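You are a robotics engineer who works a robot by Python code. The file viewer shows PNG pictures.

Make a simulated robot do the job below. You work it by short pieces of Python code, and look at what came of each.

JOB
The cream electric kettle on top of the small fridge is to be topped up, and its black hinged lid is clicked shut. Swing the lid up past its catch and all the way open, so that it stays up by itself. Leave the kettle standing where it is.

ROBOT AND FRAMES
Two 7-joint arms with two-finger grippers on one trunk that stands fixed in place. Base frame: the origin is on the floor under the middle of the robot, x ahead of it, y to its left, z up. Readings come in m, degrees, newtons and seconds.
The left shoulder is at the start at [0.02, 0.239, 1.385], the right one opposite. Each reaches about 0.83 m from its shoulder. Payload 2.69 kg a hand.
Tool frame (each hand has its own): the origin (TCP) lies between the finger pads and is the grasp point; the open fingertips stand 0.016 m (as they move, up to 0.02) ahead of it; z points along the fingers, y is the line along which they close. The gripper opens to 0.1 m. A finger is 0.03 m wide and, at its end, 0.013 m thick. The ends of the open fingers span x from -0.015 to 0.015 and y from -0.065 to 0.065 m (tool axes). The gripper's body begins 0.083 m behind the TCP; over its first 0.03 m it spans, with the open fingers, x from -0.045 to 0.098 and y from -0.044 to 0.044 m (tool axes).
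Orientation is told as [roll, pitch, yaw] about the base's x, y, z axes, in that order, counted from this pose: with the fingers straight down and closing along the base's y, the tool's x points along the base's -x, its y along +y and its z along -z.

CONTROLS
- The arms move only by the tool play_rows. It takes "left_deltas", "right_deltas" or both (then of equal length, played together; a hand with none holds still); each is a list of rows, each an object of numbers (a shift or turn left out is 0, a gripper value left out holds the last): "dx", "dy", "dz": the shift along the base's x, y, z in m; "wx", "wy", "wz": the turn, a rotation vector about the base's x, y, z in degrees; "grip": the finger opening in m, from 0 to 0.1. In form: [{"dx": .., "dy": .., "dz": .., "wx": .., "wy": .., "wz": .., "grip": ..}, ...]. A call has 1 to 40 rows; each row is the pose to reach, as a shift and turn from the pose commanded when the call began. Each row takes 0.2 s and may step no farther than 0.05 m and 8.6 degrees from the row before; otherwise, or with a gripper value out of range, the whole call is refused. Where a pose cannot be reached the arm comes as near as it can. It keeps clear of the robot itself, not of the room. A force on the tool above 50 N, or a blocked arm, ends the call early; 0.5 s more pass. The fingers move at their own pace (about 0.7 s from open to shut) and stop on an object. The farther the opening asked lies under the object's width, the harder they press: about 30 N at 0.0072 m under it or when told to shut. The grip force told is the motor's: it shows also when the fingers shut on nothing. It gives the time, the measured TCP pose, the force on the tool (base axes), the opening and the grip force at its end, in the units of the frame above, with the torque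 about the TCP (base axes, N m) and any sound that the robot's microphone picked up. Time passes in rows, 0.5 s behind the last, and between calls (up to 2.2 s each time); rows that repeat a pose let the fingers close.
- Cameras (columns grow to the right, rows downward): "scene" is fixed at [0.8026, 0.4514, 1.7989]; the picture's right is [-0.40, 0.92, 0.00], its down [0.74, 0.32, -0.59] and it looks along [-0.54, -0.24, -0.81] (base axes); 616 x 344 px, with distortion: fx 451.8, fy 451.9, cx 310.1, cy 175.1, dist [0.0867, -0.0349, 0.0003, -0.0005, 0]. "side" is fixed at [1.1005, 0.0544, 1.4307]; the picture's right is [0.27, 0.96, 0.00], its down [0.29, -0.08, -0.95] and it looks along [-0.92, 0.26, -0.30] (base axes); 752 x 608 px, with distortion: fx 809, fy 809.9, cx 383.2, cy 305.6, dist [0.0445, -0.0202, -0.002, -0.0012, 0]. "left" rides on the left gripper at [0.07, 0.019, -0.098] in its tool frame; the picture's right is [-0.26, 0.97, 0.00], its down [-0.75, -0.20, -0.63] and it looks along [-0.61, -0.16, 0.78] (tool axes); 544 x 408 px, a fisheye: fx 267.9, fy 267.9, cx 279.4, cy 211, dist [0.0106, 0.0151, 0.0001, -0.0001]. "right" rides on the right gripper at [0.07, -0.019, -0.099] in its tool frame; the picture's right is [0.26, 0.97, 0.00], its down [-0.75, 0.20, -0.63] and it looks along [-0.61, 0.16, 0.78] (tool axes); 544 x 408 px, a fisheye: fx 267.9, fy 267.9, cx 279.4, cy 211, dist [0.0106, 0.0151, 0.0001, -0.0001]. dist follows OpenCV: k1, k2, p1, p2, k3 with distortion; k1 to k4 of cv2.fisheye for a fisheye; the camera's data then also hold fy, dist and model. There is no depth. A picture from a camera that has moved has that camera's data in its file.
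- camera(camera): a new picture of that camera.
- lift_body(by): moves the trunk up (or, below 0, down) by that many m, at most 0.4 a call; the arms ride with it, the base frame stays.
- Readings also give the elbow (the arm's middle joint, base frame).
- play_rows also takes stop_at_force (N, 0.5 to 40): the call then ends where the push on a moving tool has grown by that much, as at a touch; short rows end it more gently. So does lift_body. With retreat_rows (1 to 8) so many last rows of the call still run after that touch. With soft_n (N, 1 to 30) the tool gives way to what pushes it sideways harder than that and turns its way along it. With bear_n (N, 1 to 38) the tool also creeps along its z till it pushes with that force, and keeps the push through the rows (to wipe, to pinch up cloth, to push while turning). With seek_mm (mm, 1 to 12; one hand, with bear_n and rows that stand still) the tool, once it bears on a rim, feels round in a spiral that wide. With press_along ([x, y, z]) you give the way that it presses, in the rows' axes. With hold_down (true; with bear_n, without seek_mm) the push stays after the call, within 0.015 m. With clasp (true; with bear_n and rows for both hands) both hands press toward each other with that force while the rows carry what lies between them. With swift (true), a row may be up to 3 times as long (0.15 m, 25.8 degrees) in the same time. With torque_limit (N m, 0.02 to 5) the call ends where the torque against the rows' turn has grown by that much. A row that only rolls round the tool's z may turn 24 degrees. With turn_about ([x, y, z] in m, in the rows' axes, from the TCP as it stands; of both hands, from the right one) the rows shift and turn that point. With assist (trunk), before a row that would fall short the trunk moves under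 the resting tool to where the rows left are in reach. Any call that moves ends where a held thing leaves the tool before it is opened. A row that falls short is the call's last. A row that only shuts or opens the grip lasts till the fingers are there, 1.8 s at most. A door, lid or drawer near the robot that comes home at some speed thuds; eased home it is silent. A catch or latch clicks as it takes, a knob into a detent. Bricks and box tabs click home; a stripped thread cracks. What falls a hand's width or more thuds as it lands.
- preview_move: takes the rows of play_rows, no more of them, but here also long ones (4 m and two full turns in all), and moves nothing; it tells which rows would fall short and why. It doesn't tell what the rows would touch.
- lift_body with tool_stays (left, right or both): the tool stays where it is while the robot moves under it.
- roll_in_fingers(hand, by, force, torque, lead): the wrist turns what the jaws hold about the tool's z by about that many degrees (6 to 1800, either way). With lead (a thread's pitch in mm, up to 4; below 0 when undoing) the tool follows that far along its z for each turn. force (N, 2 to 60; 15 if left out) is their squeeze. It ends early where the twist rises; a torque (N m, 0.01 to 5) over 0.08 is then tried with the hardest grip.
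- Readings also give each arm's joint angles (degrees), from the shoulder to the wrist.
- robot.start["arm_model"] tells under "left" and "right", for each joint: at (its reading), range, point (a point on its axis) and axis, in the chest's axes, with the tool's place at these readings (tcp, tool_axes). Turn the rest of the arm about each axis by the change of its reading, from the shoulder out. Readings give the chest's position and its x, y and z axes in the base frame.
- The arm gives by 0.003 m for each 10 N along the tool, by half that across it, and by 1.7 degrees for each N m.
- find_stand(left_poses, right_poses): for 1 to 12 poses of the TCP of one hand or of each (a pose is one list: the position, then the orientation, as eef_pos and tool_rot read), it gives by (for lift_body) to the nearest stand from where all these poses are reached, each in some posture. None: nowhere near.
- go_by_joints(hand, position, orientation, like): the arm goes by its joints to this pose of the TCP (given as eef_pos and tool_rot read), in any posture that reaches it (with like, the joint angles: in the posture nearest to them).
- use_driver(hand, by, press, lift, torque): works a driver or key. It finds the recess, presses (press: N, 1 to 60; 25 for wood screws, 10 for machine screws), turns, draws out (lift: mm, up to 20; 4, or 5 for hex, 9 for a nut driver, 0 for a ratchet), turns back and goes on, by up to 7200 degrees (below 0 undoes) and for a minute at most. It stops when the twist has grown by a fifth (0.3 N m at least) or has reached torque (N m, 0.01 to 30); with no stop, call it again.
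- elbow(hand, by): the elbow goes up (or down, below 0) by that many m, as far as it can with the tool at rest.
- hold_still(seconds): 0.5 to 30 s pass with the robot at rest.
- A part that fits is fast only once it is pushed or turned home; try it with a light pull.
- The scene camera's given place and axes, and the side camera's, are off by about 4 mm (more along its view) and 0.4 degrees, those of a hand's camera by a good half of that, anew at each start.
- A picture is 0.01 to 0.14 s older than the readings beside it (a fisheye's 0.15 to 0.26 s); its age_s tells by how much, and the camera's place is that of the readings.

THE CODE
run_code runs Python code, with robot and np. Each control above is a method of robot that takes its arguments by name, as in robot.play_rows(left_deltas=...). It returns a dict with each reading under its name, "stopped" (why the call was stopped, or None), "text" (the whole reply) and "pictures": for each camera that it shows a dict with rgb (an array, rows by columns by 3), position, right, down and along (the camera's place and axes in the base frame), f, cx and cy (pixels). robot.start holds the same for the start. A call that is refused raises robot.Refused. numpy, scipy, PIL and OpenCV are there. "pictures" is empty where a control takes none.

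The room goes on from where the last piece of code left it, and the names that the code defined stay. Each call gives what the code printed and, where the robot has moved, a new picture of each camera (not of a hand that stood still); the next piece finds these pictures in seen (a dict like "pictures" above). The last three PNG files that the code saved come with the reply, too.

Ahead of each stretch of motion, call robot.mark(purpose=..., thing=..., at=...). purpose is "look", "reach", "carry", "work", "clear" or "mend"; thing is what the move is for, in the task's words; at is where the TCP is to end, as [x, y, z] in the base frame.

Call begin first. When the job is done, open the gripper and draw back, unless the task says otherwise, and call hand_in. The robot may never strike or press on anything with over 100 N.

Request:
begin()

```text
The code runs in /workdir/runs/start0.
time: 0.0
left_eef_pos: [0.3127, 0.4047, 1.3543]
left_tool_rot: [-0.3, -0.1, -0.1]
left_contact_force: [-0.2, -0.1, 0.6]
left_moment: [0.0, 0.02, 0.01]
left_gripper_width: 0.1002
left_grip_force: 0.0
left_joint angles: [168.2, -9.5, -42.5, 120.3, 18.8, -58.0, -51.3]
left_elbow: [0.1063, 0.202, 1.6957]
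right_eef_pos: [0.3577, 0.0675, 1.3669]
right_tool_rot: [-0.2, 0.0, 0.0]
right_contact_force: [-0.6, -0.5, -0.3]
right_moment: [-0.01, 0.0, -0.01]
right_gripper_width: 0.1
right_grip_force: 0.1
right_joint angles: [155.4, -8.6, 51.7, 90.8, -16.3, -67.4, 57.1]
right_elbow: [0.1691, -0.1685, 1.6667]
trunk travel left (down, up): [-0.612, 0.078]
chest position: [0.0226, -0.0002, 1.3841]
chest axes: [[0.9999, -0.0001, -0.0172], [0.0001, 1.0, -0.0001], [0.0172, 0.0, 0.9999]]
at 0 s; pictures: scene, right, left, side
```

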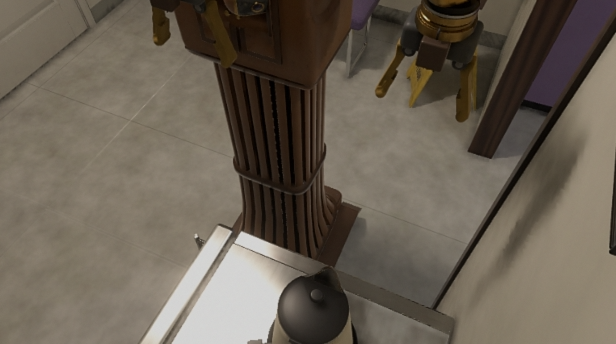

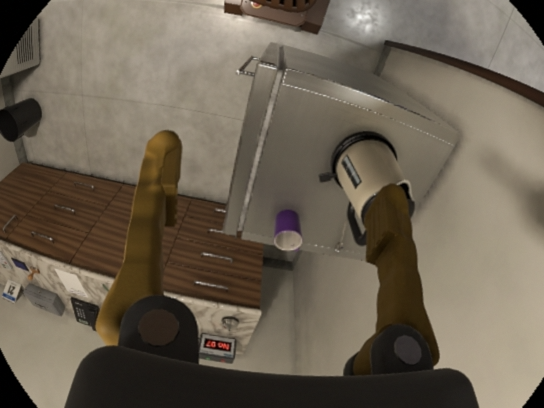

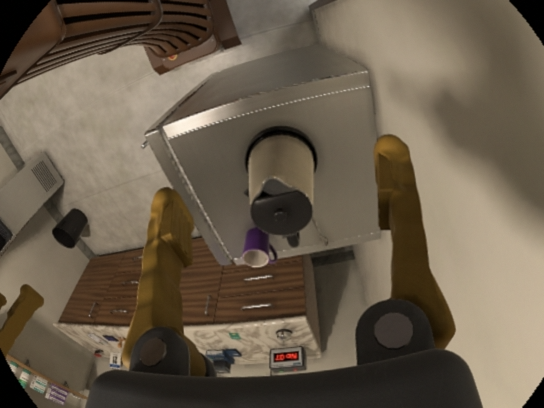

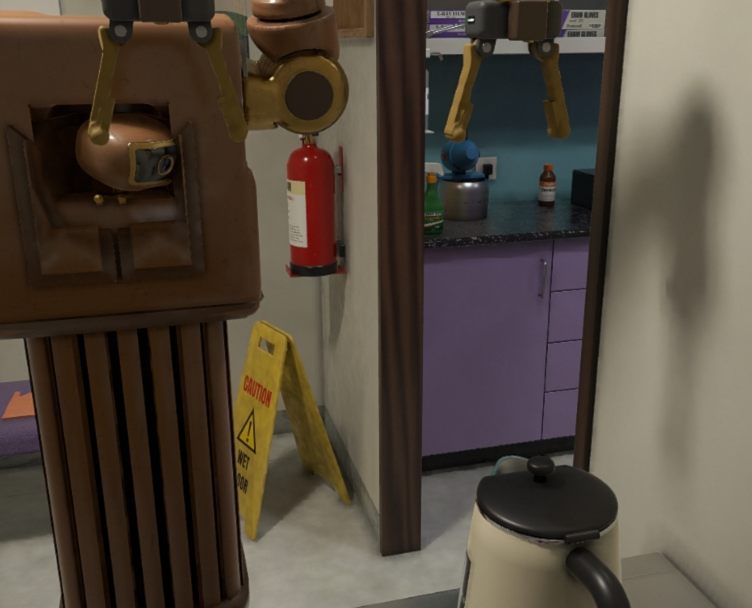

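```python
from PIL import Image
import cv2, json
P=robot.start['pictures']
for k,v in P.items():
    print(k,{a:(b if a!='rgb' else b.shape) for a,b in v.items()})
print({k:v for k,v in robot.start.items() if k not in('pictures','text')})
def crop(p,box,s,name):
    im=Image.fromarray(np.asarray(p['rgb']).astype(np.uint8)).crop(box)
    im=im.resize((im.width*s,im.height*s),Image.BICUBIC); im.save(name)
crop(P['side'],(440,430,660,608),5,'a.png')
crop(P['scene'],(250,244,380,344),8,'b.png')
crop(P['left'],(220,115,350,275),6,'c.png')
```

```text
scene {'position': array([0.8026, 0.4514, 1.7989]), 'right': array([-0.4   ,  0.9165,  0.    ]), 'down': array([ 0.7391,  0.3226, -0.5914]), 'along': array([-0.542 , -0.2366, -0.8064]), 'f': 451.8, 'cx': 310.1, 'cy': 175.1, 'fy': 451.9, 'dist': array([ 0.0867, -0.0349,  0.0003, -0.0005,  0.    ]), 'model': 'radial', 'age_s': 0.031, 'rgb': (344, 616, 3)}
right {'position': array([0.2894, 0.0494, 1.465 ]), 'right': array([-0.258 ,  0.9661, -0.0033]), 'down': array([0.7509, 0.2027, 0.6286]), 'along': array([ 0.6079,  0.1598, -0.7778]), 'f': 267.9, 'cx': 279.4, 'cy': 211.0, 'fy': 267.9, 'dist': array([ 0.0106,  0.0151,  0.0001, -0.0001]), 'model': 'fisheye', 'age_s': 0.25, 'rgb': (408, 544, 3)}
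left {'position': array([0.2404, 0.4245, 1.4535]), 'right': array([ 0.2607,  0.9655, -0.0029]), 'down': array([ 0.7494, -0.2004,  0.631 ]), 'along': array([ 0.6086, -0.1667, -0.7757]), 'f': 267.9, 'cx': 279.4, 'cy': 211.0, 'fy': 267.9, 'dist': array([ 0.0106,  0.0151,  0.0001, -0.0001]), 'model': 'fisheye', 'age_s': 0.174, 'rgb': (408, 544, 3)}
side {'position': array([1.1005, 0.0544, 1.4307]), 'right': array([0.2684, 0.9633, 0.    ]), 'down': array([ 0.2923, -0.0815, -0.9528]), 'along': array([-0.9179,  0.2558, -0.3035]), 'f': 809.0, 'cx': 383.2, 'cy': 305.6, 'fy': 809.9, 'dist': array([ 0.0445, -0.0202, -0.002 , -0.0012,  0.    ]), 'model': 'radial', 'age_s': 0.032, 'rgb': (608, 752, 3)}
{'stopped': None, 'time': 0.0, 'left_eef_pos': [0.3127, 0.4047, 1.3543], 'left_tool_rot': [-0.3, -0.1, -0.1], 'left_contact_force': [-0.2, -0.1, 0.6], 'left_moment': [0.0, 0.02, 0.01], 'left_gripper_width': 0.1002, 'left_grip_force': 0.0, 'left_joint angles': [168.2, -9.5, -42.5, 120.3, 18.8, -58.0, -51.3], 'left_elbow': [0.1063, 0.202, 1.6957], 'right_eef_pos': [0.3577, 0.0675, 1.3669], 'right_tool_rot': [-0.2, 0.0, 0.0], 'right_contact_force': [-0.6, -0.5, -0.3], 'right_moment': [-0.01, 0.0, -0.01], 'right_gripper_width': 0.1, 'right_grip_force': 0.1, 'right_joint angles': [155.4, -8.6, 51.7, 90.8, -16.3, -67.4, 57.1], 'right_elbow': [0.1691, -0.1685, 1.6667], 'trunk travel left (down, up)': [-0.612, 0.078], 'chest position': [0.0226, -0.0002, 1.3841], 'chest axes': [[0.9999, -0.0001, -0.0172], [0.0001, 1.0, -0.0001], [0.0172, 0.0, 0.9999]], 'arm_model': {'left': {'at': [168.22, -9.54, -42.51, 120.34, 18.76, -57.96, -51.32], 'range': [[-66.0, 170.0], [-23.0, 147.0], [-147.0, 147.0], [2.0, 144.0], [-164.0, 164.0], [-115.0, 115.0], [-172.0, 172.0]], 'point': [[-0.0038, 0.1697, 0.0004],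 [-0.0038, 0.2387, 0.0004], [0.014, 0.2227, 0.0941], [0.0778, 0.205, 0.3119], [0.146, 0.2734, 0.2873], [0.2572, 0.4068, 0.1834], [0.2592, 0.4066, 0.1284]], 'axis': [[0.0, -1.0, -0.0001], [-0.9823, 0.0, 0.1873], [-0.1847, 0.1659, -0.9687], [-0.6409, 0.7269, 0.2467], [-0.5497, -0.6589, 0.5134], [0.7792, -0.6261, 0.0307], [-0.0363, 0.0039, 0.9993]], 'slides': [False, False, False, False, False, False, False], 'tcp': [0.2646, 0.406, -0.0215], 'tool_axes': [[-0.9993, 0.0015, -0.0363], [0.0016, 1.0, -0.0038], [0.0363, -0.0039, -0.9993]]}, 'right': {'at': [155.37, -8.55, 51.73, 90.83, -16.28, -67.45, 57.12], 'range': [[-66.0, 170.0], [-23.0, 147.0], [-147.0, 147.0], [2.0, 144.0], [-164.0, 164.0], [-115.0, 115.0], [-172.0, 172.0]], 'point': [[-0.0038, -0.1699, 0.0004], [-0.0038, -0.2389, 0.0004], [0.0345, -0.2245, 0.088], [0.1394, -0.168, 0.2819], [0.2004, -0.0895, 0.2735], [0.3046, 0.0671, 0.1989], [0.3065, 0.067, 0.144]], 'axis': [[0.0, -1.0, -0.0001], [0.916, 0.0, -0.4011], [0.3966, 0.1487, 0.9059], [-0.7561, 0.6125, 0.2305], [0.5147, 0.7741, -0.3684], [0.8391, -0.5431, 0.0312], [0.0349, -0.0034, -0.9994]], 'slides': [False, False, False, False, False, False, False], 'tcp': [0.3117, 0.0664, -0.006], 'tool_axes': [[-0.9994, 0.0002, -0.0349], [0.0003, 1.0, -0.0034], [0.0349, -0.0034, -0.9994]]}}}
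at 0 s; pictures: a.png, b.png, c.png
```

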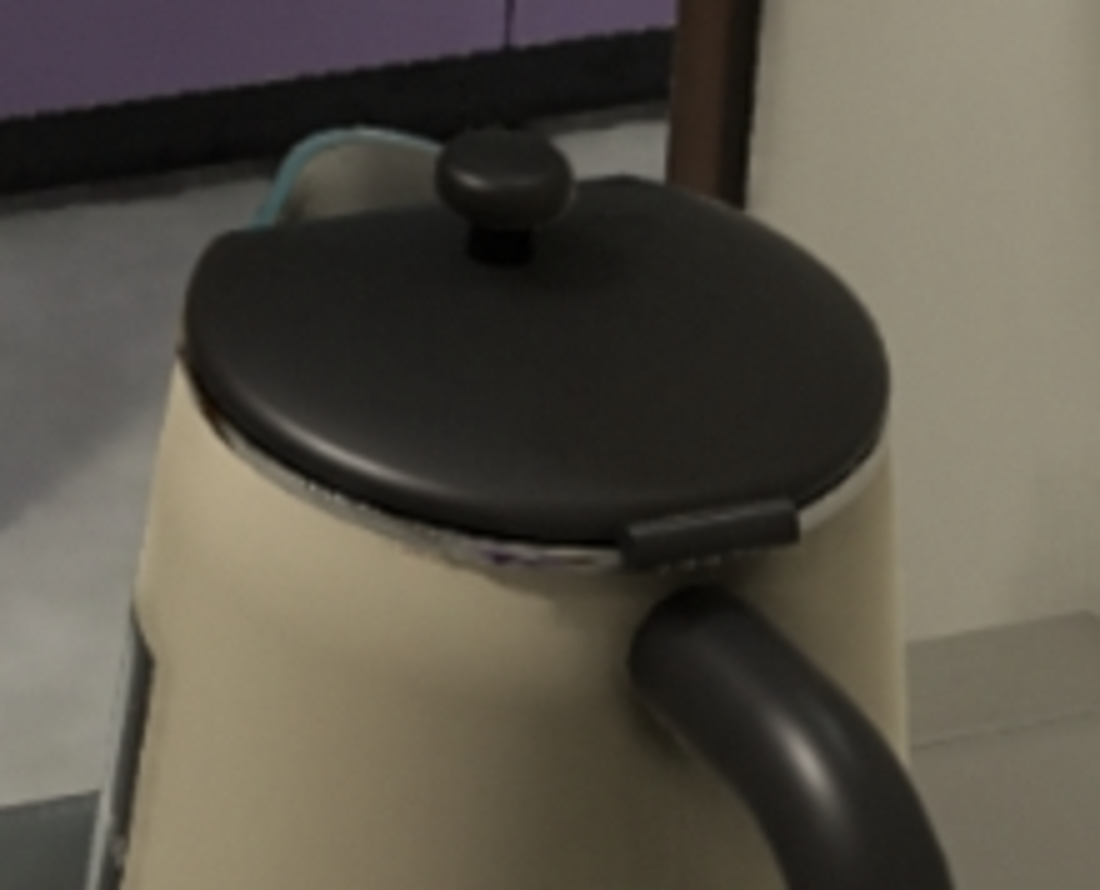

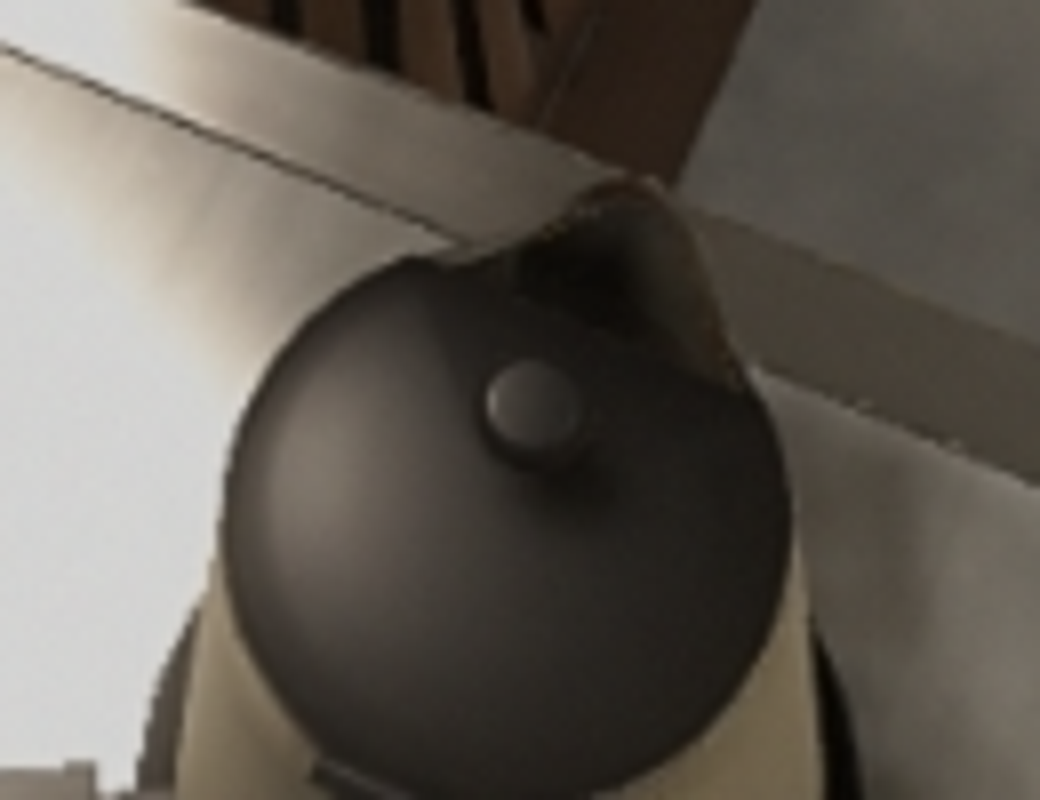

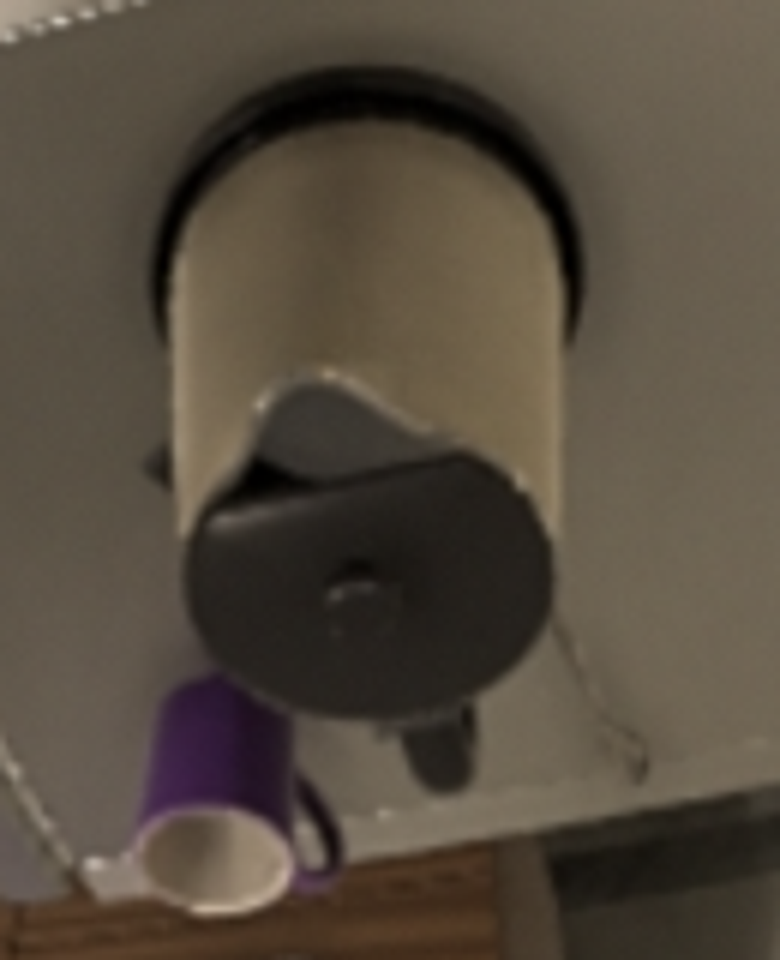

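```python
def Kmat(p): return np.array([[p['f'],0,p['cx']],[0,p['fy'],p['cy']],[0,0,1.]])
def Rm(p): return np.array([p['right'],p['down'],p['along']])
def ray(p,uv):
    uv=np.array(uv,float).reshape(1,1,2)
    if p['model']=='fisheye': n=cv2.fisheye.undistortPoints(uv,Kmat(p),np.array(p['dist'],float))
    else: n=cv2.undistortPoints(uv,Kmat(p),np.array(p['dist'],float))
    d=Rm(p).T@np.array([n[0,0,0],n[0,0,1],1]); return np.array(p['position']),d/np.linalg.norm(d)
def proj(p,X):
    X=np.atleast_2d(np.array(X,float)); c=(X-np.array(p['position']))@Rm(p).T
    if p['model']=='fisheye': uv,_=cv2.fisheye.projectPoints(c.reshape(-1,1,3),np.zeros(3),np.zeros(3),Kmat(p),np.array(p['dist'],float))
    else: uv,_=cv2.projectPoints(c.reshape(-1,1,3),np.zeros(3),np.zeros(3),Kmat(p),np.array(p['dist'],float))
    return uv.reshape(-1,2)
def tri(obs):
    A=np.zeros((3,3));b=np.zeros(3);rs=[]
    for p,uv in obs:
        o,d=ray(p,uv);M=np.eye(3)-np.outer(d,d);A+=M;b+=M@o;rs.append((o,M))
    X=np.linalg.solve(A,b); return X,[round(float(np.linalg.norm(M@(X-o))),4) for o,M in rs]
def onz(p,uv,z):
    o,d=ray(p,uv); return o+d*(z-o[2])/d[2]
sd=lambda u,v:(440+u/5-.5,430+v/5-.5)
sc=lambda u,v:(250+u/8-.5,244+v/8-.5)
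lf=lambda u,v:(220+u/6-.5,115+v/6-.5)
np.set_printoptions(precision=4,suppress=True)
print('knob',tri([(P['side'],sd(505,178)),(P['scene'],sc(533,410)),(P['left'],lf(362,612))]))
print('knob',tri([(P['side'],sd(505,178)),(P['scene'],sc(533,410))]))
print('hinge -y end',tri([(P['side'],sd(628,545)),(P['scene'],sc(316,772))]))
print('cut -y',tri([(P['side'],sd(228,233)),(P['scene'],sc(410,258)),(P['left'],lf(205,515))]))
print('cut +y',tri([(P['side'],sd(625,177)),(P['scene'],sc(748,392)),(P['left'],lf(468,452))]))
print('spout',tri([(P['side'],sd(345,130)),(P['scene'],sc(640,178)),(P['left'],lf(312,372))]))
crop(P['right'],(300,110,440,270),6,'a.png')
```

```text
knob (array([0.5408, 0.3472, 1.0896]), [0.0029, 0.002, 0.0042])
knob (array([0.5433, 0.3488, 1.0922]), [0.0002, 0.0002])
hinge -y end (array([0.6186, 0.3347, 1.0709]), [0.001, 0.001])
cut -y (array([0.511 , 0.3076, 1.068 ]), [0.0049, 0.003, 0.0058])
cut +y (array([0.5098, 0.3864, 1.0666]), [0.0043, 0.0028, 0.0038])
spout (array([0.4731, 0.3481, 1.0632]), [0.0039, 0.0032, 0.003])
at 0 s; pictures: a.png
```

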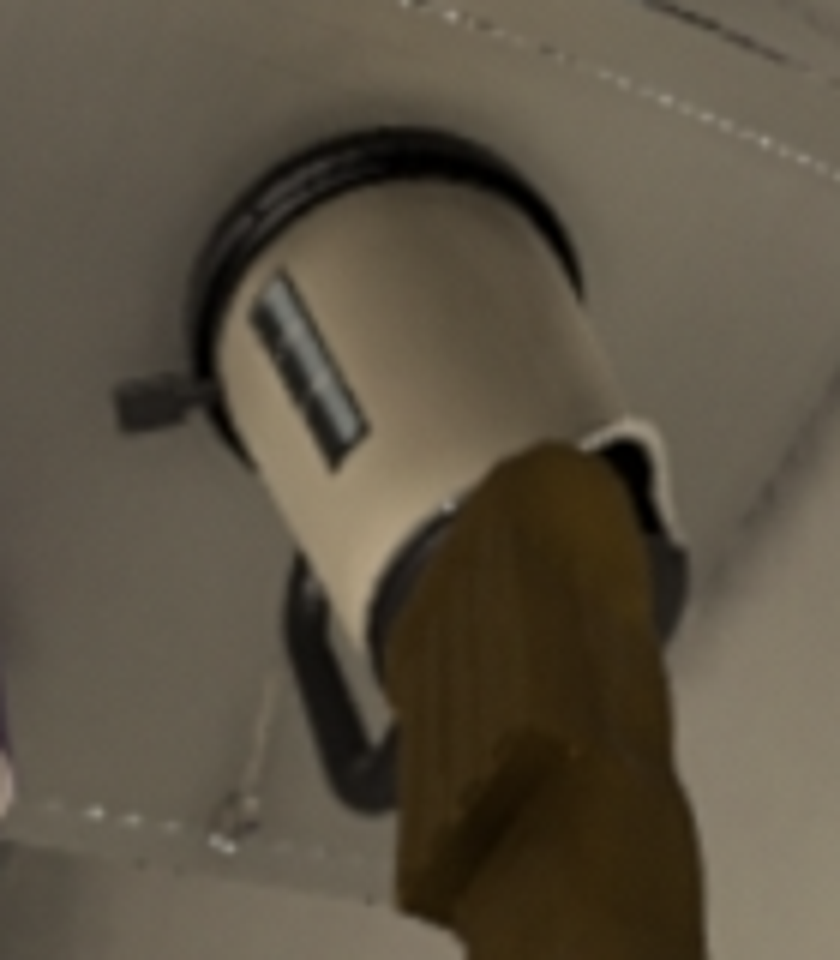

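```python
from scipy.spatial.transform import Rotation as Rot
crop(P['side'],(430,0,590,150),6,'a.png')
crop(P['scene'],(360,0,500,130),7,'b.png')
crop(P['left'],(120,110,460,380),3,'c.png')
R0=np.diag([-1.,1,-1])
def toolR(rpy): return Rot.from_euler('xyz',rpy,degrees=True).as_matrix()@R0
def rpyof(R): return Rot.from_matrix(R@R0.T).as_euler('xyz',degrees=True)
def fk(hand,q):
    m=robot.start['arm_model'][hand]
    pts=np.array(m['point']+[m['tcp']]);ax=np.array(m['axis']);T=np.array(m['tool_axes'])
    for i in range(7):
        R=Rot.from_rotvec(ax[i]/np.linalg.norm(ax[i])*np.radians(q[i]-m['at'][i])).as_matrix()
        pts[i+1:]=(pts[i+1:]-pts[i])@R.T+pts[i]; ax[i+1:]=ax[i+1:]@R.T; T=T@R.T
    return pts,T
for e in (2,10,15,20,25,30,40):
    q=list(robot.start['left_joint angles']);q[3]=e
    pts,T=fk('left',q);print(e,np.linalg.norm(pts[5]-pts[1]))
pts,T=fk('left',robot.start['left_joint angles'])
C=np.array(robot.start['chest axes']);print(pts@C+robot.start['chest position'], pts@C.T+robot.start['chest position'])
for x,z,ph in [(0.60,1.155,0),(0.62,1.152,0),(0.64,1.148,0),(0.65,1.145,-3),(0.65,1.145,-6),(0.65,1.145,-10),(0.66,1.14,-10),(0.66,1.14,-15)]:
    r=robot.find_stand(left_poses=[[x,0.348,z,0,ph,0]]);print(x,z,ph,r['text'])
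print(toolR([0,-60,0]))
# fridge top corners
print(tri([(P['scene'],(454,319)),(P['left'],(368,71)),(P['right'],(459,134)),(P['side'],(659,552))]))
```

```text
2 0.6209174067554474
10 0.6227806423536653
15 0.6224067935389007
20 0.6208500328807954
25 0.6181133379186693
30 0.6142019433415863
40 0.6028872192891577
[[0.0188 0.1695 1.3845]
 [0.0188 0.2385 1.3845]
 [0.0383 0.2226 1.4779]
 [0.1059 0.205  1.6946]
 [0.1737 0.2734 1.6688]
 [0.2831 0.4067 1.563 ]
 [0.2842 0.4065 1.5079]
 [0.2871 0.4057 1.358 ]] [[0.0188 0.1695 1.3844]
 [0.0188 0.2385 1.3844]
 [0.035  0.2226 1.4784]
 [0.0951 0.205  1.6973]
 [0.1638 0.2734 1.6739]
 [0.2768 0.4068 1.5719]
 [0.2797 0.4065 1.5169]
 [0.2877 0.4057 1.3671]]
0.6 1.155 0 by: 0.0
0.62 1.152 0 by: None
0.64 1.148 0 by: None
0.65 1.145 -3 by: None
0.65 1.145 -6 by: None
0.65 1.145 -10 by: None
0.66 1.14 -10 by: None
0.66 1.14 -15 by: None
[[-0.5    0.     0.866]
 [ 0.     1.     0.   ]
 [-0.866  0.    -0.5  ]]
(array([0.3784, 0.5959, 0.8452]), [0.0051, 0.004, 0.005, 0.0075])
at 0 s; pictures: scene, side, a.png, b.png, c.png
```

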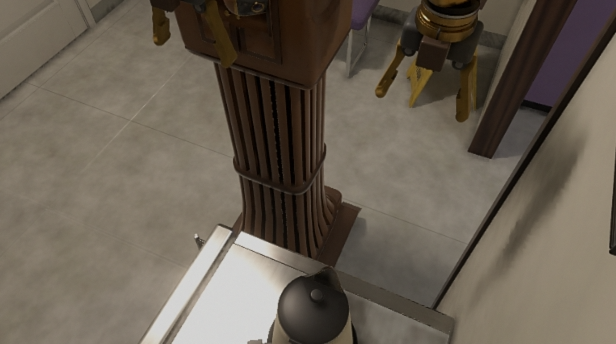

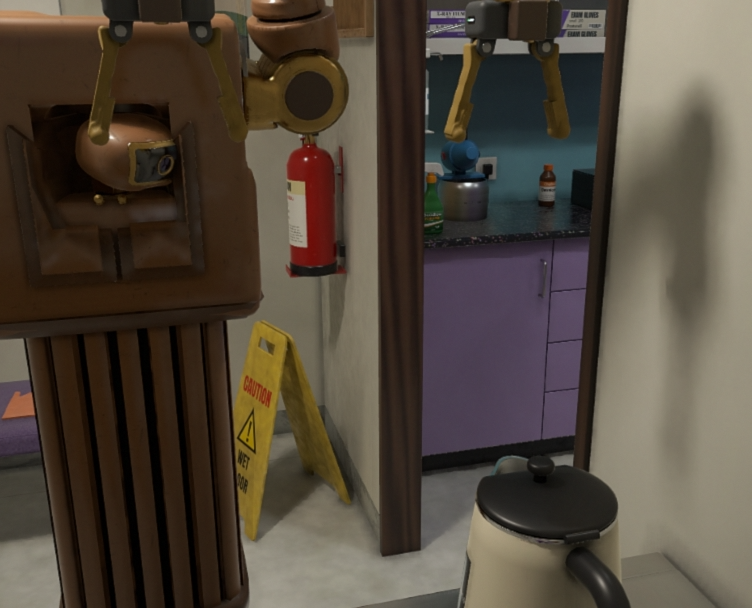

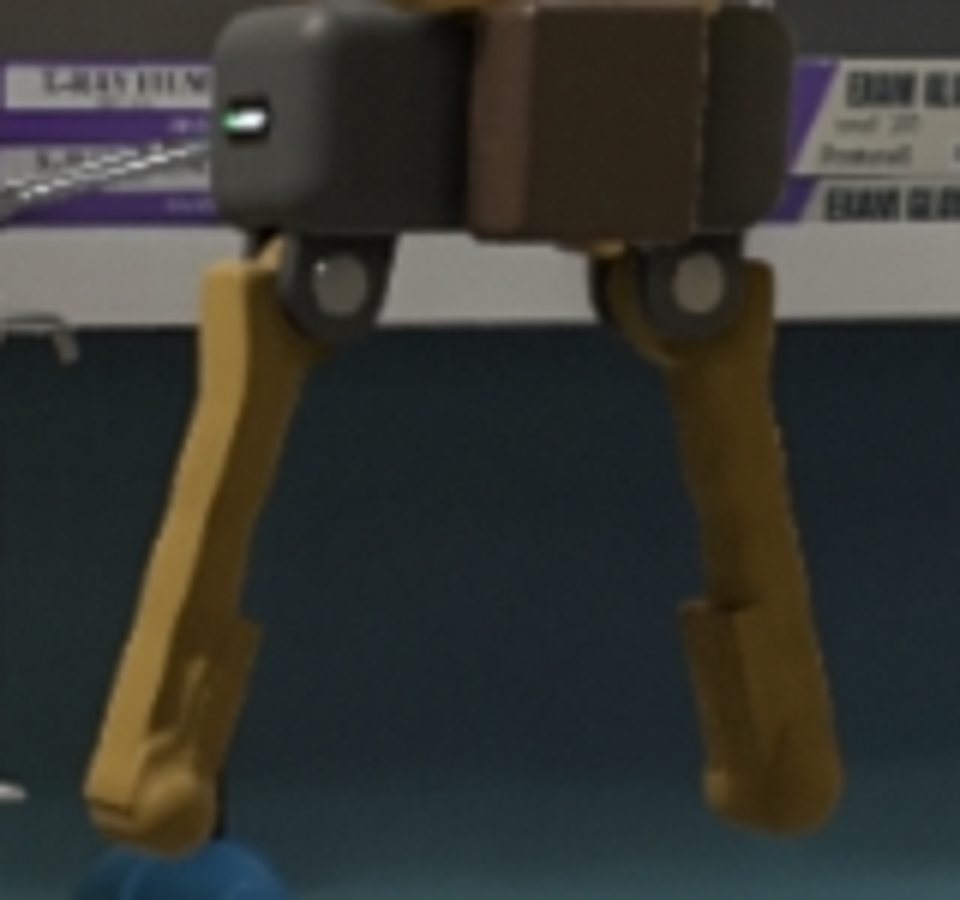

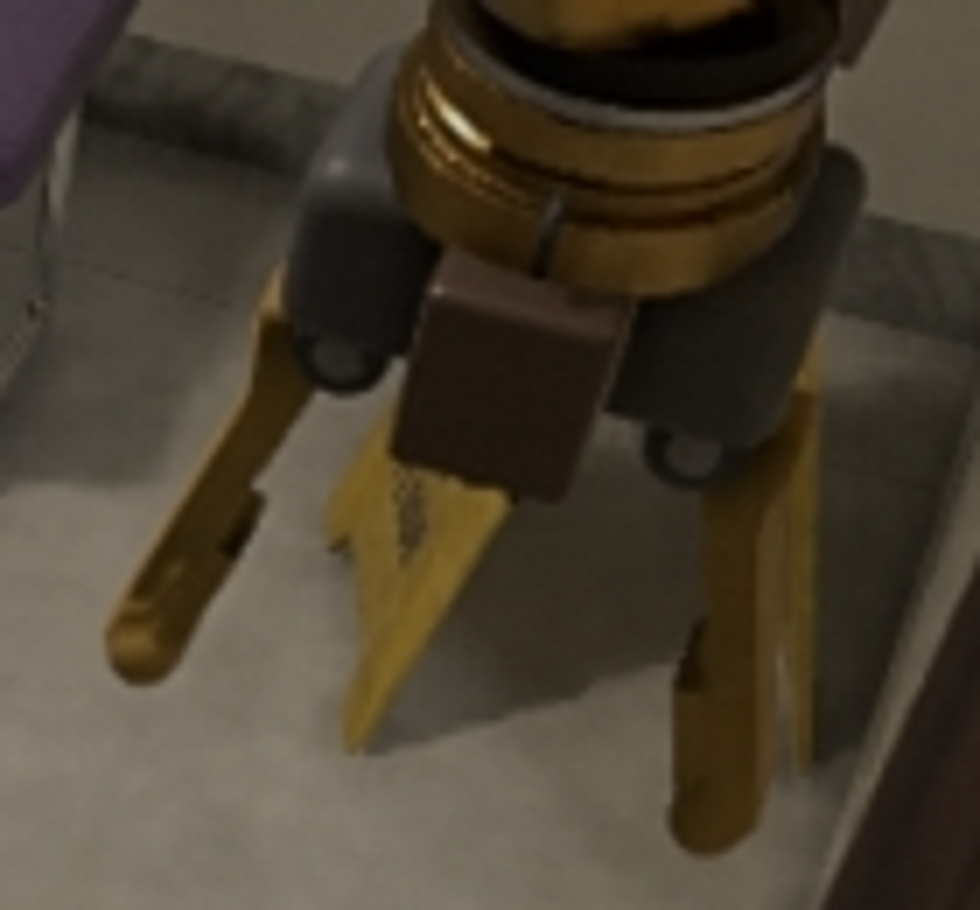

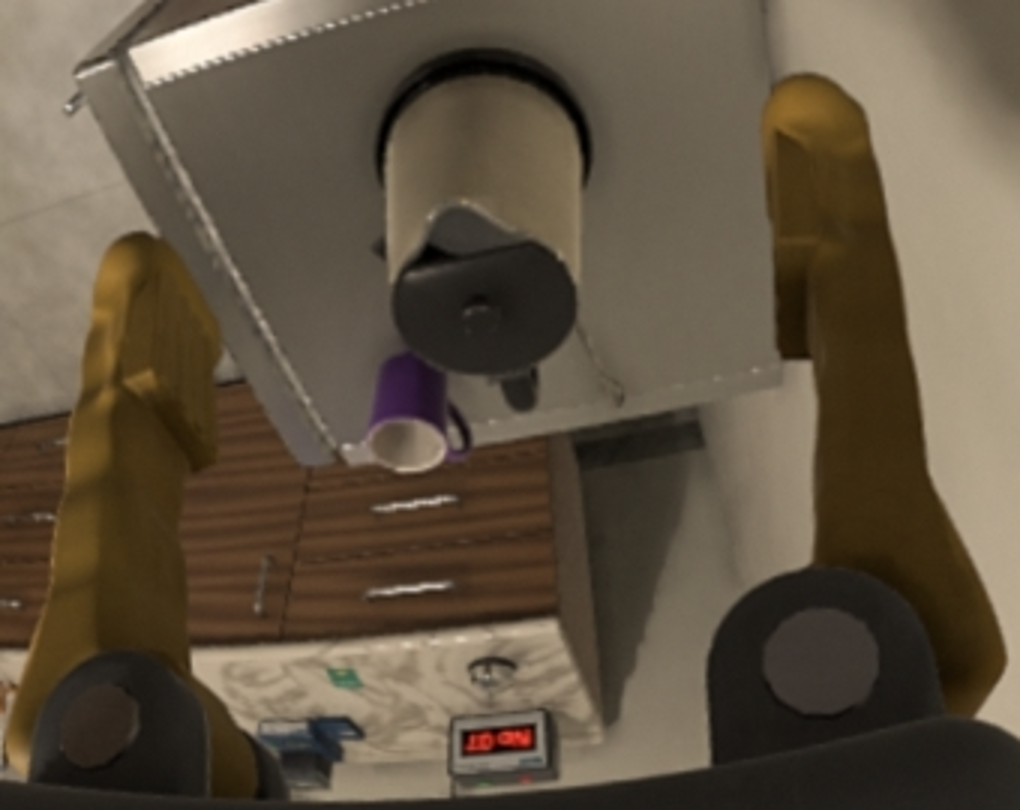

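```python
L0=np.array(robot.start['left_eef_pos']);RL0=toolR(robot.start['left_tool_rot'])
Rr0=np.array(robot.start['right_eef_pos']);RR0=toolR(robot.start['right_tool_rot'])
def row(p0,Ra,p,Rb,grip=None):
    d=np.array(p)-p0;w=Rot.from_matrix(Rb@Ra.T).as_rotvec(degrees=True)
    r=dict(dx=float(d[0]),dy=float(d[1]),dz=float(d[2]),wx=float(w[0]),wy=float(w[1]),wz=float(w[2]))
    if grip is not None:r['grip']=float(grip)
    return r
for x,z,ph in [(0.62,1.152,0),(0.64,1.148,0),(0.65,1.145,-6),(0.65,1.145,-10),(0.65,1.145,-15),(0.65,1.145,-20)]:
    r=robot.preview_move(left_deltas=[row(L0,RL0,[0.542,0.348,1.097],toolR([0,-60,0])),row(L0,RL0,[0.58,0.348,1.14],toolR([0,-30,0])),row(L0,RL0,[x,0.348,z],toolR([0,ph,0]))])
    print(x,z,ph,r['text'])
print(r.keys())
for c in('side','scene'):
    print(c,proj(P[c],[L0+RL0@np.array([0,s*0.058,0.016]) for s in(-1,1)]),proj(P[c],[Rr0+RR0@np.array([0,s*0.058,0.016]) for s in(-1,1)]))
print(proj(P['side'],[[0.02,0.239,1.385],[0.045,0.239,1.385]]))
print(tri([(P['side'],(430+150/6,850/6)),(P['scene'],(360+135/7,680/7))]),tri([(P['side'],(430+780/6,830/6)),(P['scene'],(360+715/7,850/7))]))
```

```text
0.62 1.152 0 every row is in reach
0.64 1.148 0 left hand would fall short: row 3 (row 3: the arm is stretched; short by 0.003 m and 1.0 degrees; no clear posture reaches the last pose from here; it does with the tool turned by [0.0, -15.0, 0.0] degrees about the base axes; with assist the robot looks for a place from which the rows are in reach)
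0.65 1.145 -6 every row is in reach
0.65 1.145 -10 every row is in reach
0.65 1.145 -15 every row is in reach
0.65 1.145 -20 every row is in reach
dict_keys(['stopped', 'text', 'every row is in reach', 'pictures'])
side [[451.9328 141.9439]
 [555.7367 138.9616]] [[ 98.0085 143.52  ]
 [236.2347 140.73  ]]
scene [[378.6683  90.2004]
 [458.3335 113.4125]] [[162.6819  41.0367]
 [229.1676  61.9311]]
[[296.4879  83.3297]
 [299.8622  84.1738]]
(array([0.3225, 0.3491, 1.3381]), [0.0031, 0.0031]) (array([0.3211, 0.4675, 1.3373]), [0.0043, 0.0043])
at 0 s; pictures: scene, side
```

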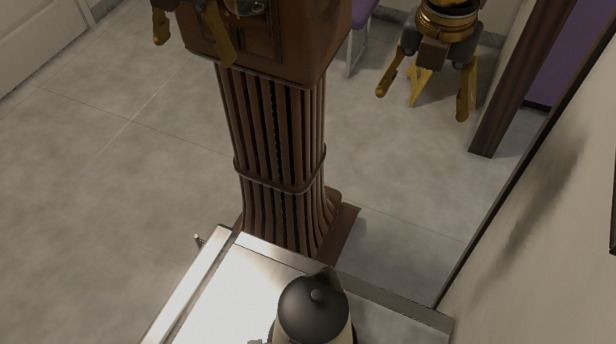

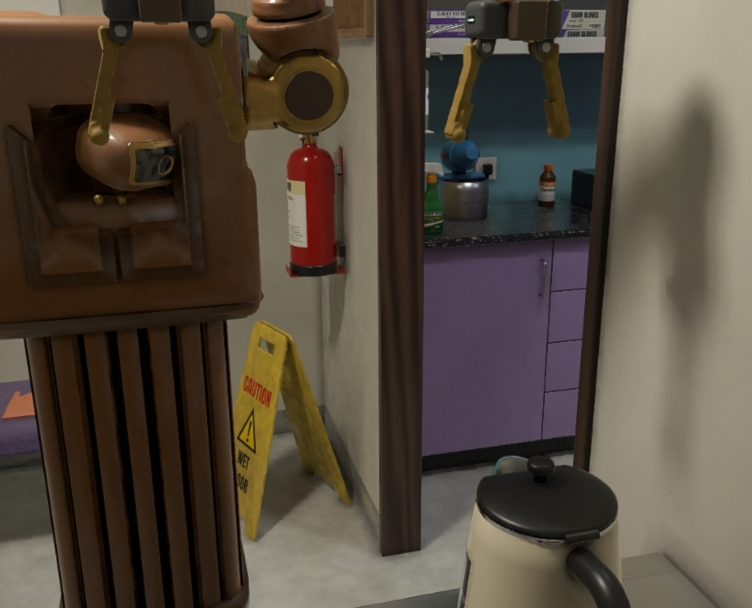

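```python
from scipy.spatial.transform import Slerp
def ease(t): return t*t*(3-2*t)
pre=np.array([0.487,0.348,1.142]);Rpre=toolR([0,-70,0])
sl=Slerp([0,1],Rot.from_matrix([RL0,Rpre]))
N=14
rows=[row(L0,RL0,L0+(pre-L0)*ease(i/N),sl(ease(i/N)).as_matrix(),0.1-0.05*ease(i/N) if i<N-3 else 0.05) for i in range(1,N+1)]
pv=robot.preview_move(left_deltas=rows);print(pv['text'])
if 'every row' in pv['text']:
    robot.mark(purpose='reach',thing='knob of the kettle lid',at=pre.tolist())
    r=robot.play_rows(left_deltas=rows);print(r['text'])
```

```text
every row is in reach
time: 4.0
left_eef_pos: [0.4856, 0.3488, 1.142]
left_tool_rot: [-0.6, -70.1, 0.5]
left_contact_force: [0.0, 0.4, 0.3]
left_moment: [-0.03, -0.01, -0.01]
left_gripper_width: 0.05
left_grip_force: 0.0
left_joint angles: [116.1, 67.8, 20.7, 128.7, -25.4, 58.0, -53.4]
left_elbow: [0.1512, 0.5355, 1.4159]
right_eef_pos: [0.3581, 0.0655, 1.3665]
right_tool_rot: [-0.3, 0.0, 0.0]
right_contact_force: [0.6, -0.8, 0.9]
right_moment: [0.01, 0.0, 0.01]
right_gripper_width: 0.1
right_grip_force: 0.0
right_joint angles: [155.4, -8.5, 51.7, 91.2, -16.3, -67.3, 57.1]
right_elbow: [0.171, -0.1698, 1.6645]
left joints allow a turn about the tool's z of: [200.0, -250.0]
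trunk travel left (down, up): [-0.612, 0.078]
chest position: [0.0225, -0.0001, 1.3841]
chest axes: [[0.9999, -0.0002, -0.0171], [0.0002, 1.0, -0.0001], [0.0171, 0.0001, 0.9999]]
at 4 s; pictures: scene, left, side
```

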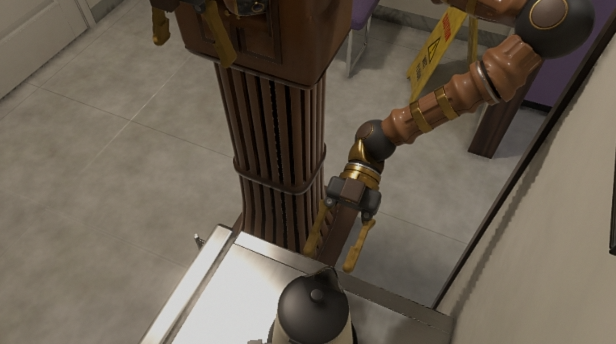

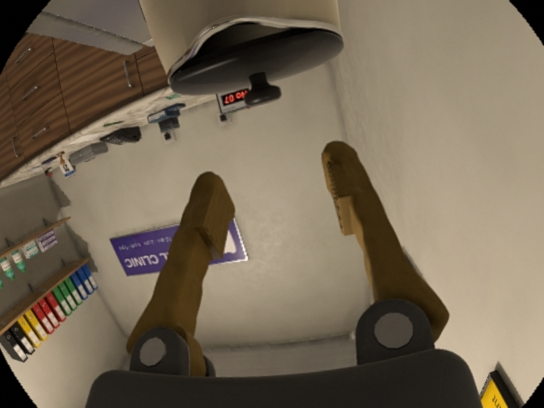

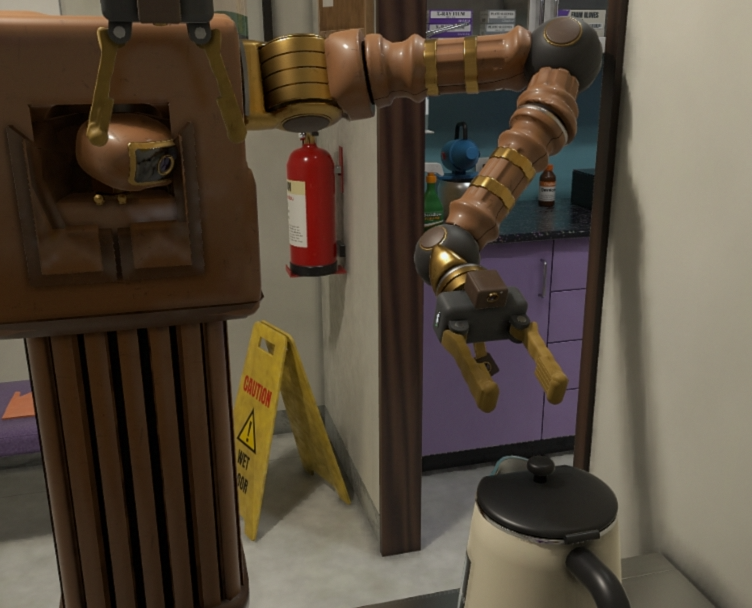

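```python
S1=dict(seen);r1=r
print({a:b for a,b in S1['left'].items() if a!='rgb'})
def cropg(p,box,s,name,g=0.6):
    a=(255*(np.asarray(p['rgb'])/255.)**g).astype(np.uint8)
    im=Image.fromarray(a).crop(box); im.resize((im.width*s,im.height*s),Image.BICUBIC).save(name)
cropg(S1['left'],(160,0,360,120),6,'a.png')
cropg(S1['side'],(440,340,640,560),5,'b.png')
cropg(S1['scene'],(260,204,400,344),7,'c.png')
print('wall base',[onz(S1['scene'],uv,0) for uv in[(432,306),(500,195),(560,95)]])
print(proj(S1['left'],[0.542,0.348,1.091]))
```

```text
{'position': array([0.3677, 0.3676, 1.1093]), 'right': array([0.087 , 0.9672, 0.2388]), 'down': array([-0.3367, -0.1971,  0.9208]), 'along': array([ 0.9376, -0.1605,  0.3086]), 'f': 267.9, 'cx': 279.4, 'cy': 211.0, 'fy': 267.9, 'dist': array([ 0.0106,  0.0151,  0.0001, -0.0001]), 'model': 'fisheye', 'age_s': 0.164}
wall base [array([-0.0035,  0.6358,  0.    ]), array([-0.6585,  0.792 ,  0.    ]), array([-1.4622,  0.9698, -0.    ])]
[[266.5943  98.5621]]
at 4 s; pictures: a.png, b.png, c.png
```

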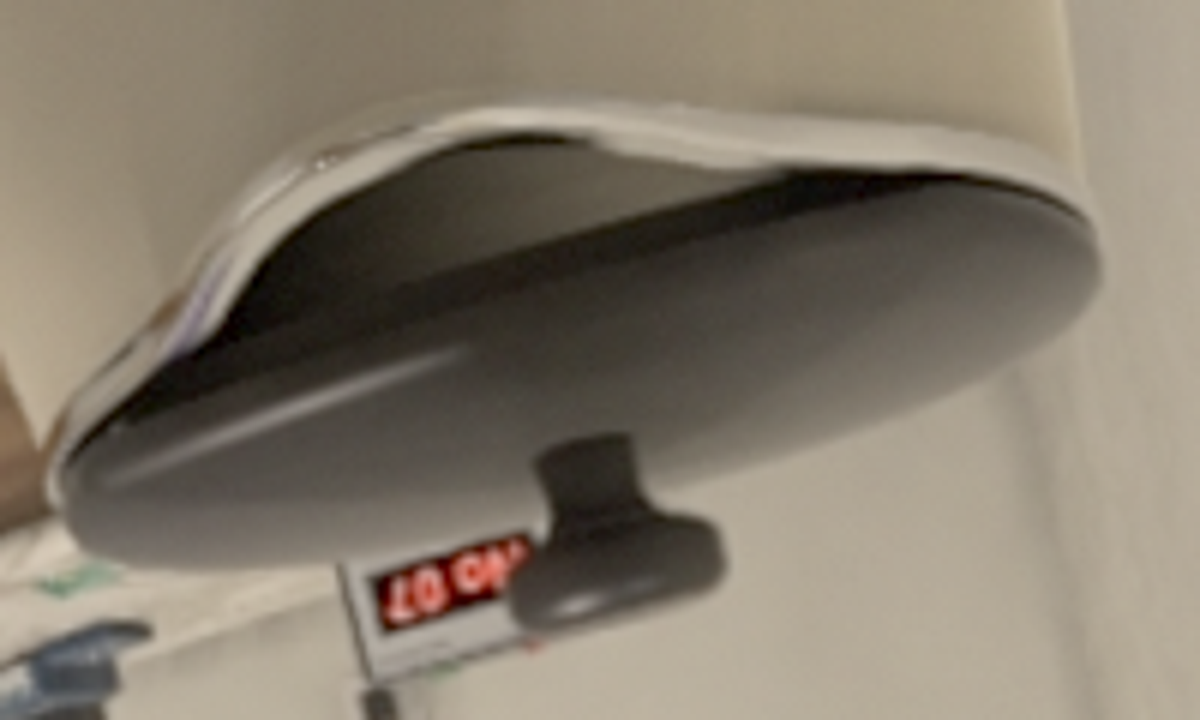

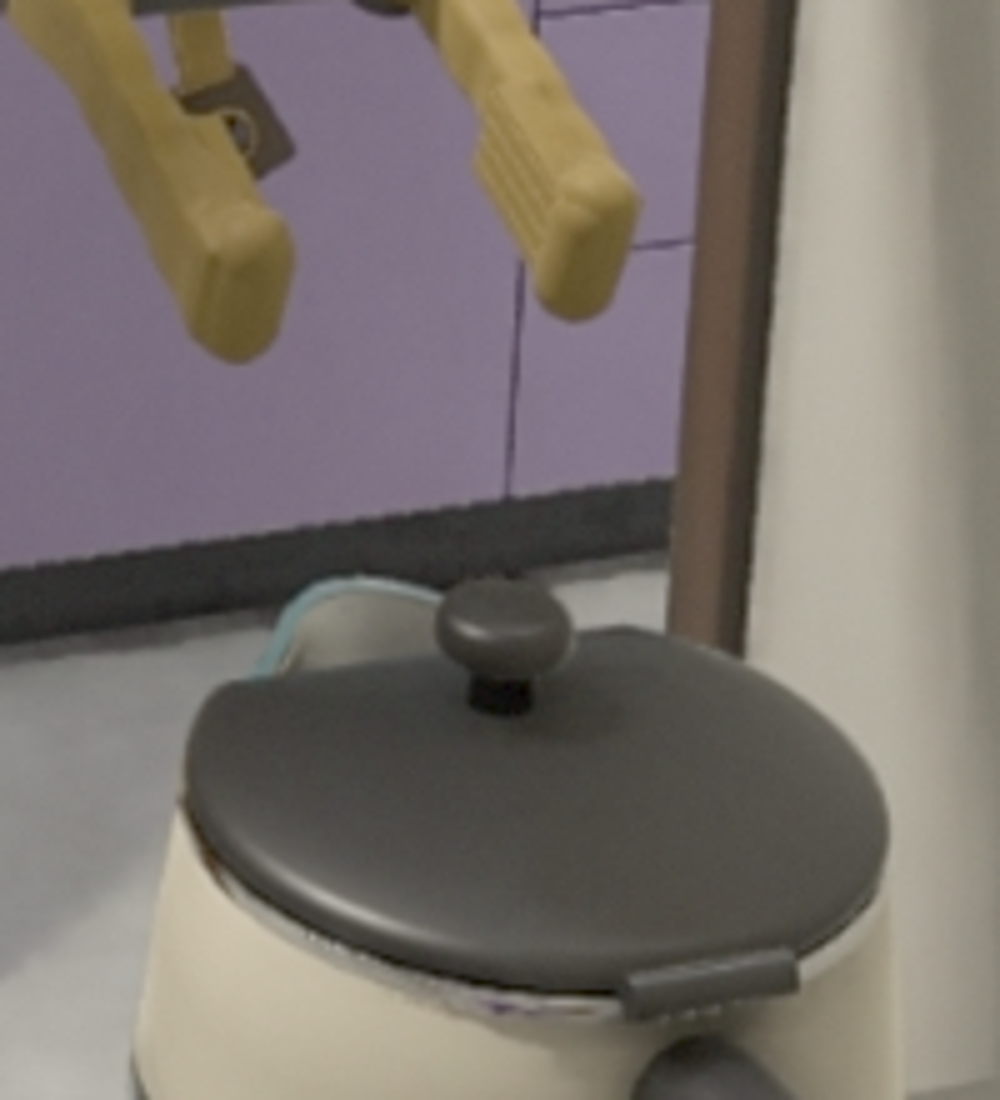

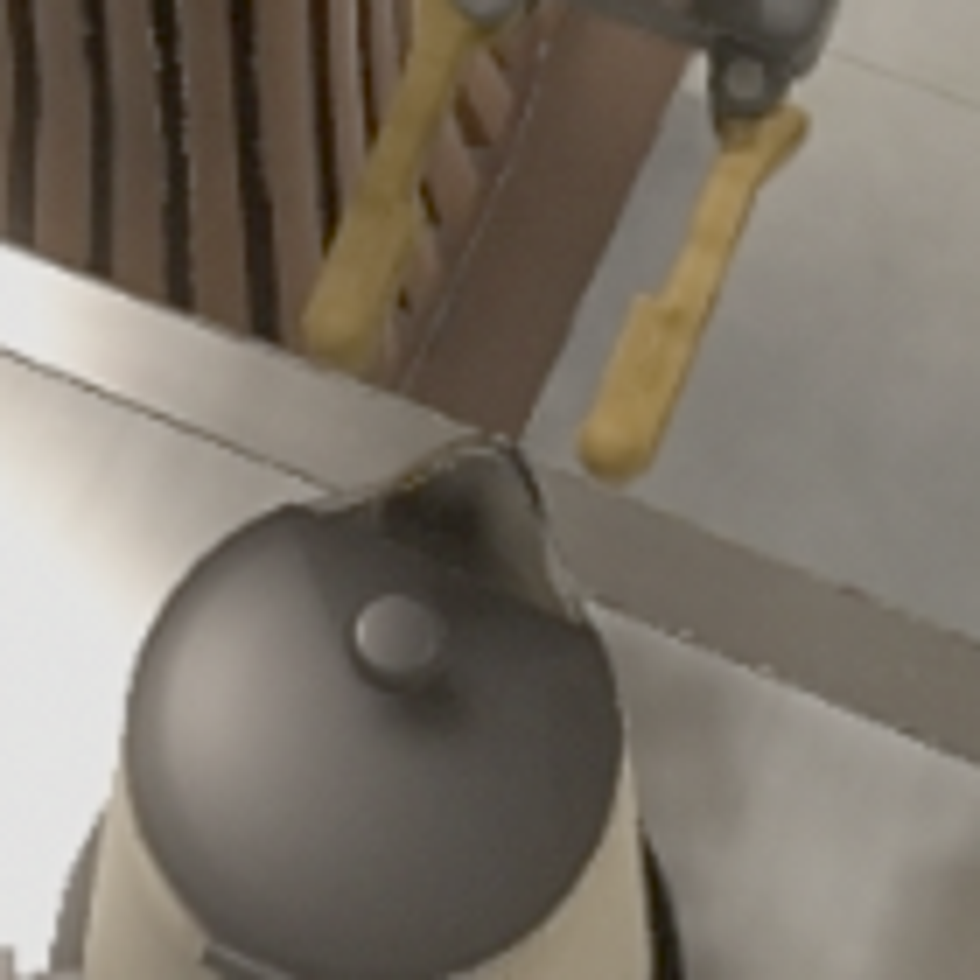

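```python
from scipy.optimize import least_squares
l1=lambda u,v:(160+u/6-.5,v/6-.5)
sd1=lambda u,v:(440+u/5-.5,340+v/5-.5)
sc1=lambda u,v:(260+u/7-.5,204+v/7-.5)
L1=np.array(r1['left_eef_pos']);RL1=toolR(r1['left_tool_rot'])
views={'side':(P['side'],0,np.eye(3)),'scene':(P['scene'],1,np.eye(3)),'l0':(P['left'],2,RL0),'l1':(S1['left'],2,RL1)}
def adj(name,x):
    p,i,Rt=views[name];c=x[6*i:6*i+6];q=dict(p);Rr=Rot.from_rotvec(Rt@c[3:]).as_matrix()
    q['position']=np.array(p['position'])+Rt@c[:3]
    for k in('right','down','along'):q[k]=Rr@np.array(p[k])
    return q
pts={'knob':{'side':sd(505,178),'scene':sc(533,412),'l0':lf(362,612),'l1':l1(617,572)},
 'stem':{'side':sd(500,251),'l1':l1(585,457)},
 'cutm':{'side':sd(228,233),'scene':sc(410,258),'l0':lf(205,515),'l1':l1(118,432)},
 'cutp':{'side':sd(625,177),'scene':sc(748,392),'l0':lf(468,452),'l1':l1(965,195)},
 'spout':{'side':sd(345,131),'scene':sc(640,180),'l0':lf(312,372),'l1':l1(455,118)},
 'hm':{'side':sd(628,545),'scene':sc(316,774)},
 'corner':{'scene':(454,319),'l0':(368,71),'side':(659,552)}}
known=[(L1+RL1@[0,-0.0315,0.013],'side',sd1(243,287)),(L1+RL1@[0,0.0315,0.013],'side',sd1(586,245)),
       (L1+RL1@[-0.008,-0.0315,0.013],'scene',sc1(337,325)),(L1+RL1@[-0.008,0.0315,0.013],'scene',sc1(613,438)),
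       (L0+RL0@[0,-0.058,0.009],'side',(430+152/6-.5,805/6-.5)),(L0+RL0@[0,0.058,0.009],'side',(430+772/6-.5,787/6-.5)),
       (L0+RL0@[-0.008,-0.058,0.009],'scene',(360+142/7-.5,648/7-.5)),(L0+RL0@[-0.008,0.058,0.009],'scene',(360+712/7-.5,815/7-.5))]
names=list(pts)
X0=np.concatenate([np.zeros(18)]+[tri([(views[v][0],uv) for v,uv in pts[n].items()])[0] for n in names])
def res(x):
    cams={v:adj(v,x) for v in views};o=[]
    for j,n in enumerate(names):
        X=x[18+3*j:21+3*j]
        for v,uv in pts[n].items(): o+=list((proj(cams[v],X)[0]-uv)/(0.5 if n=='knob' else 1.2))
    for X,v,uv in known:o+=list((proj(cams[v],X)[0]-uv)/1.0)
    o+=list((x[21:23]-x[18:20])/0.0003)
    for i,s in enumerate((1,1,0.6)):
        o+=list(x[6*i:6*i+3]/(0.004*s))+list(x[6*i+3:6*i+6]/np.radians(0.35*s))
    return np.array(o)
sol=least_squares(res,X0,x_scale=0.003);xs=sol.x
print(xs[:18].reshape(3,6),sol.cost)
G={n:xs[18+3*j:21+3*j] for j,n in enumerate(names)};print(G)
print(np.round(sol.fun,1))
cs=adj('side',xs);cl=adj('l1',xs)
print('hinge ends',onz(cs,sd(628,545),G['hm'][2]),onz(cs,sd(795,514),G['hm'][2]))
def onx(p,uv,x):
    o,d=ray(p,uv);return o+d*(x-o[0])/d[0]
for uv in[(510,598),(727,552),(628,612),(605,528),(535,468),(632,445)]:print(uv,onx(cl,l1(*uv),G['knob'][0]))
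for uv in[(545,235),(555,290)]:print('front edge',onx(cl,l1(*uv),G['cutm'][0]))
print(proj(cl,[L1+RL1@[0.008,s*0.0315,0.013] for s in(-1,1)]),proj(S1['left'],[L1+RL1@[0.008,s*0.0315,0.013] for s in(-1,1)]))
cropg(S1['side'],(550,515,620,565),14,'a.png')
cropg(S1['left'],(180,130,380,270),6,'b.png')
```

```text
[[ 0.0011 -0.0015 -0.0005 -0.0008 -0.0009  0.0015]
 [-0.0001 -0.003  -0.0006  0.0056  0.0031  0.0058]
 [-0.0011 -0.0002 -0.0007 -0.0059 -0.0031 -0.0053]] 25.171781279908394
{'knob': array([0.5418, 0.3471, 1.0897]), 'stem': array([0.5419, 0.3471, 1.0762]), 'cutm': array([0.5107, 0.3089, 1.0666]), 'cutp': array([0.5101, 0.3878, 1.0671]), 'spout': array([0.4741, 0.3513, 1.0635]), 'hm': array([0.6161, 0.3337, 1.0675]), 'corner': array([0.3798, 0.5964, 0.8503])}
[-0.4 -0.2 -1.5 -0.   0.1  0.1  0.5 -0.3 -0.1 -0.5  0.4 -0.5 -1.2  1.
  1.1 -0.4  1.2 -0.5  0.4  0.6 -0.2 -0.1  1.6  0.4  0.1  0.4 -0.4  0.
  1.8 -0.5  2.7  1.1  0.5  0.4 -1.5  0.2  0.5  0.2 -0.5 -0.9 -0.1 -0.6
  0.5  0.3  0.   0.2  1.8 -0.2 -1.4  0.7  1.4  1.2 -1.1  0.3 -0.4 -0.3
  0.2 -0.1 -0.3 -0.8 -0.9 -0.3  0.1 -0.2  0.3 -0.4 -0.1 -0.1 -0.1  0.2
 -0.  -0.8 -0.1  0.9  0.5  1.  -0.4 -0.1 -0.3 -1.6 -0.8 -1.5]
hinge ends [0.6156 0.3334 1.0675] [0.6149 0.3626 1.0675]
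(510, 598) [0.5418 0.3351 1.0894]
(727, 552) [0.5418 0.3588 1.0906]
(628, 612) [0.5418 0.347  1.0943]
(605, 528) [0.5418 0.3469 1.0847]
(535, 468) [0.5418 0.3412 1.0762]
(632, 445) [0.5418 0.3518 1.0766]
front edge [0.5107 0.3519 1.0614]
front edge [0.5107 0.3515 1.0668]
[[213.1655 181.181 ]
 [336.4012 152.5712]] [[215.5295 184.0987]
 [338.7032 155.5876]]
at 4 s; pictures: a.png, b.png
```

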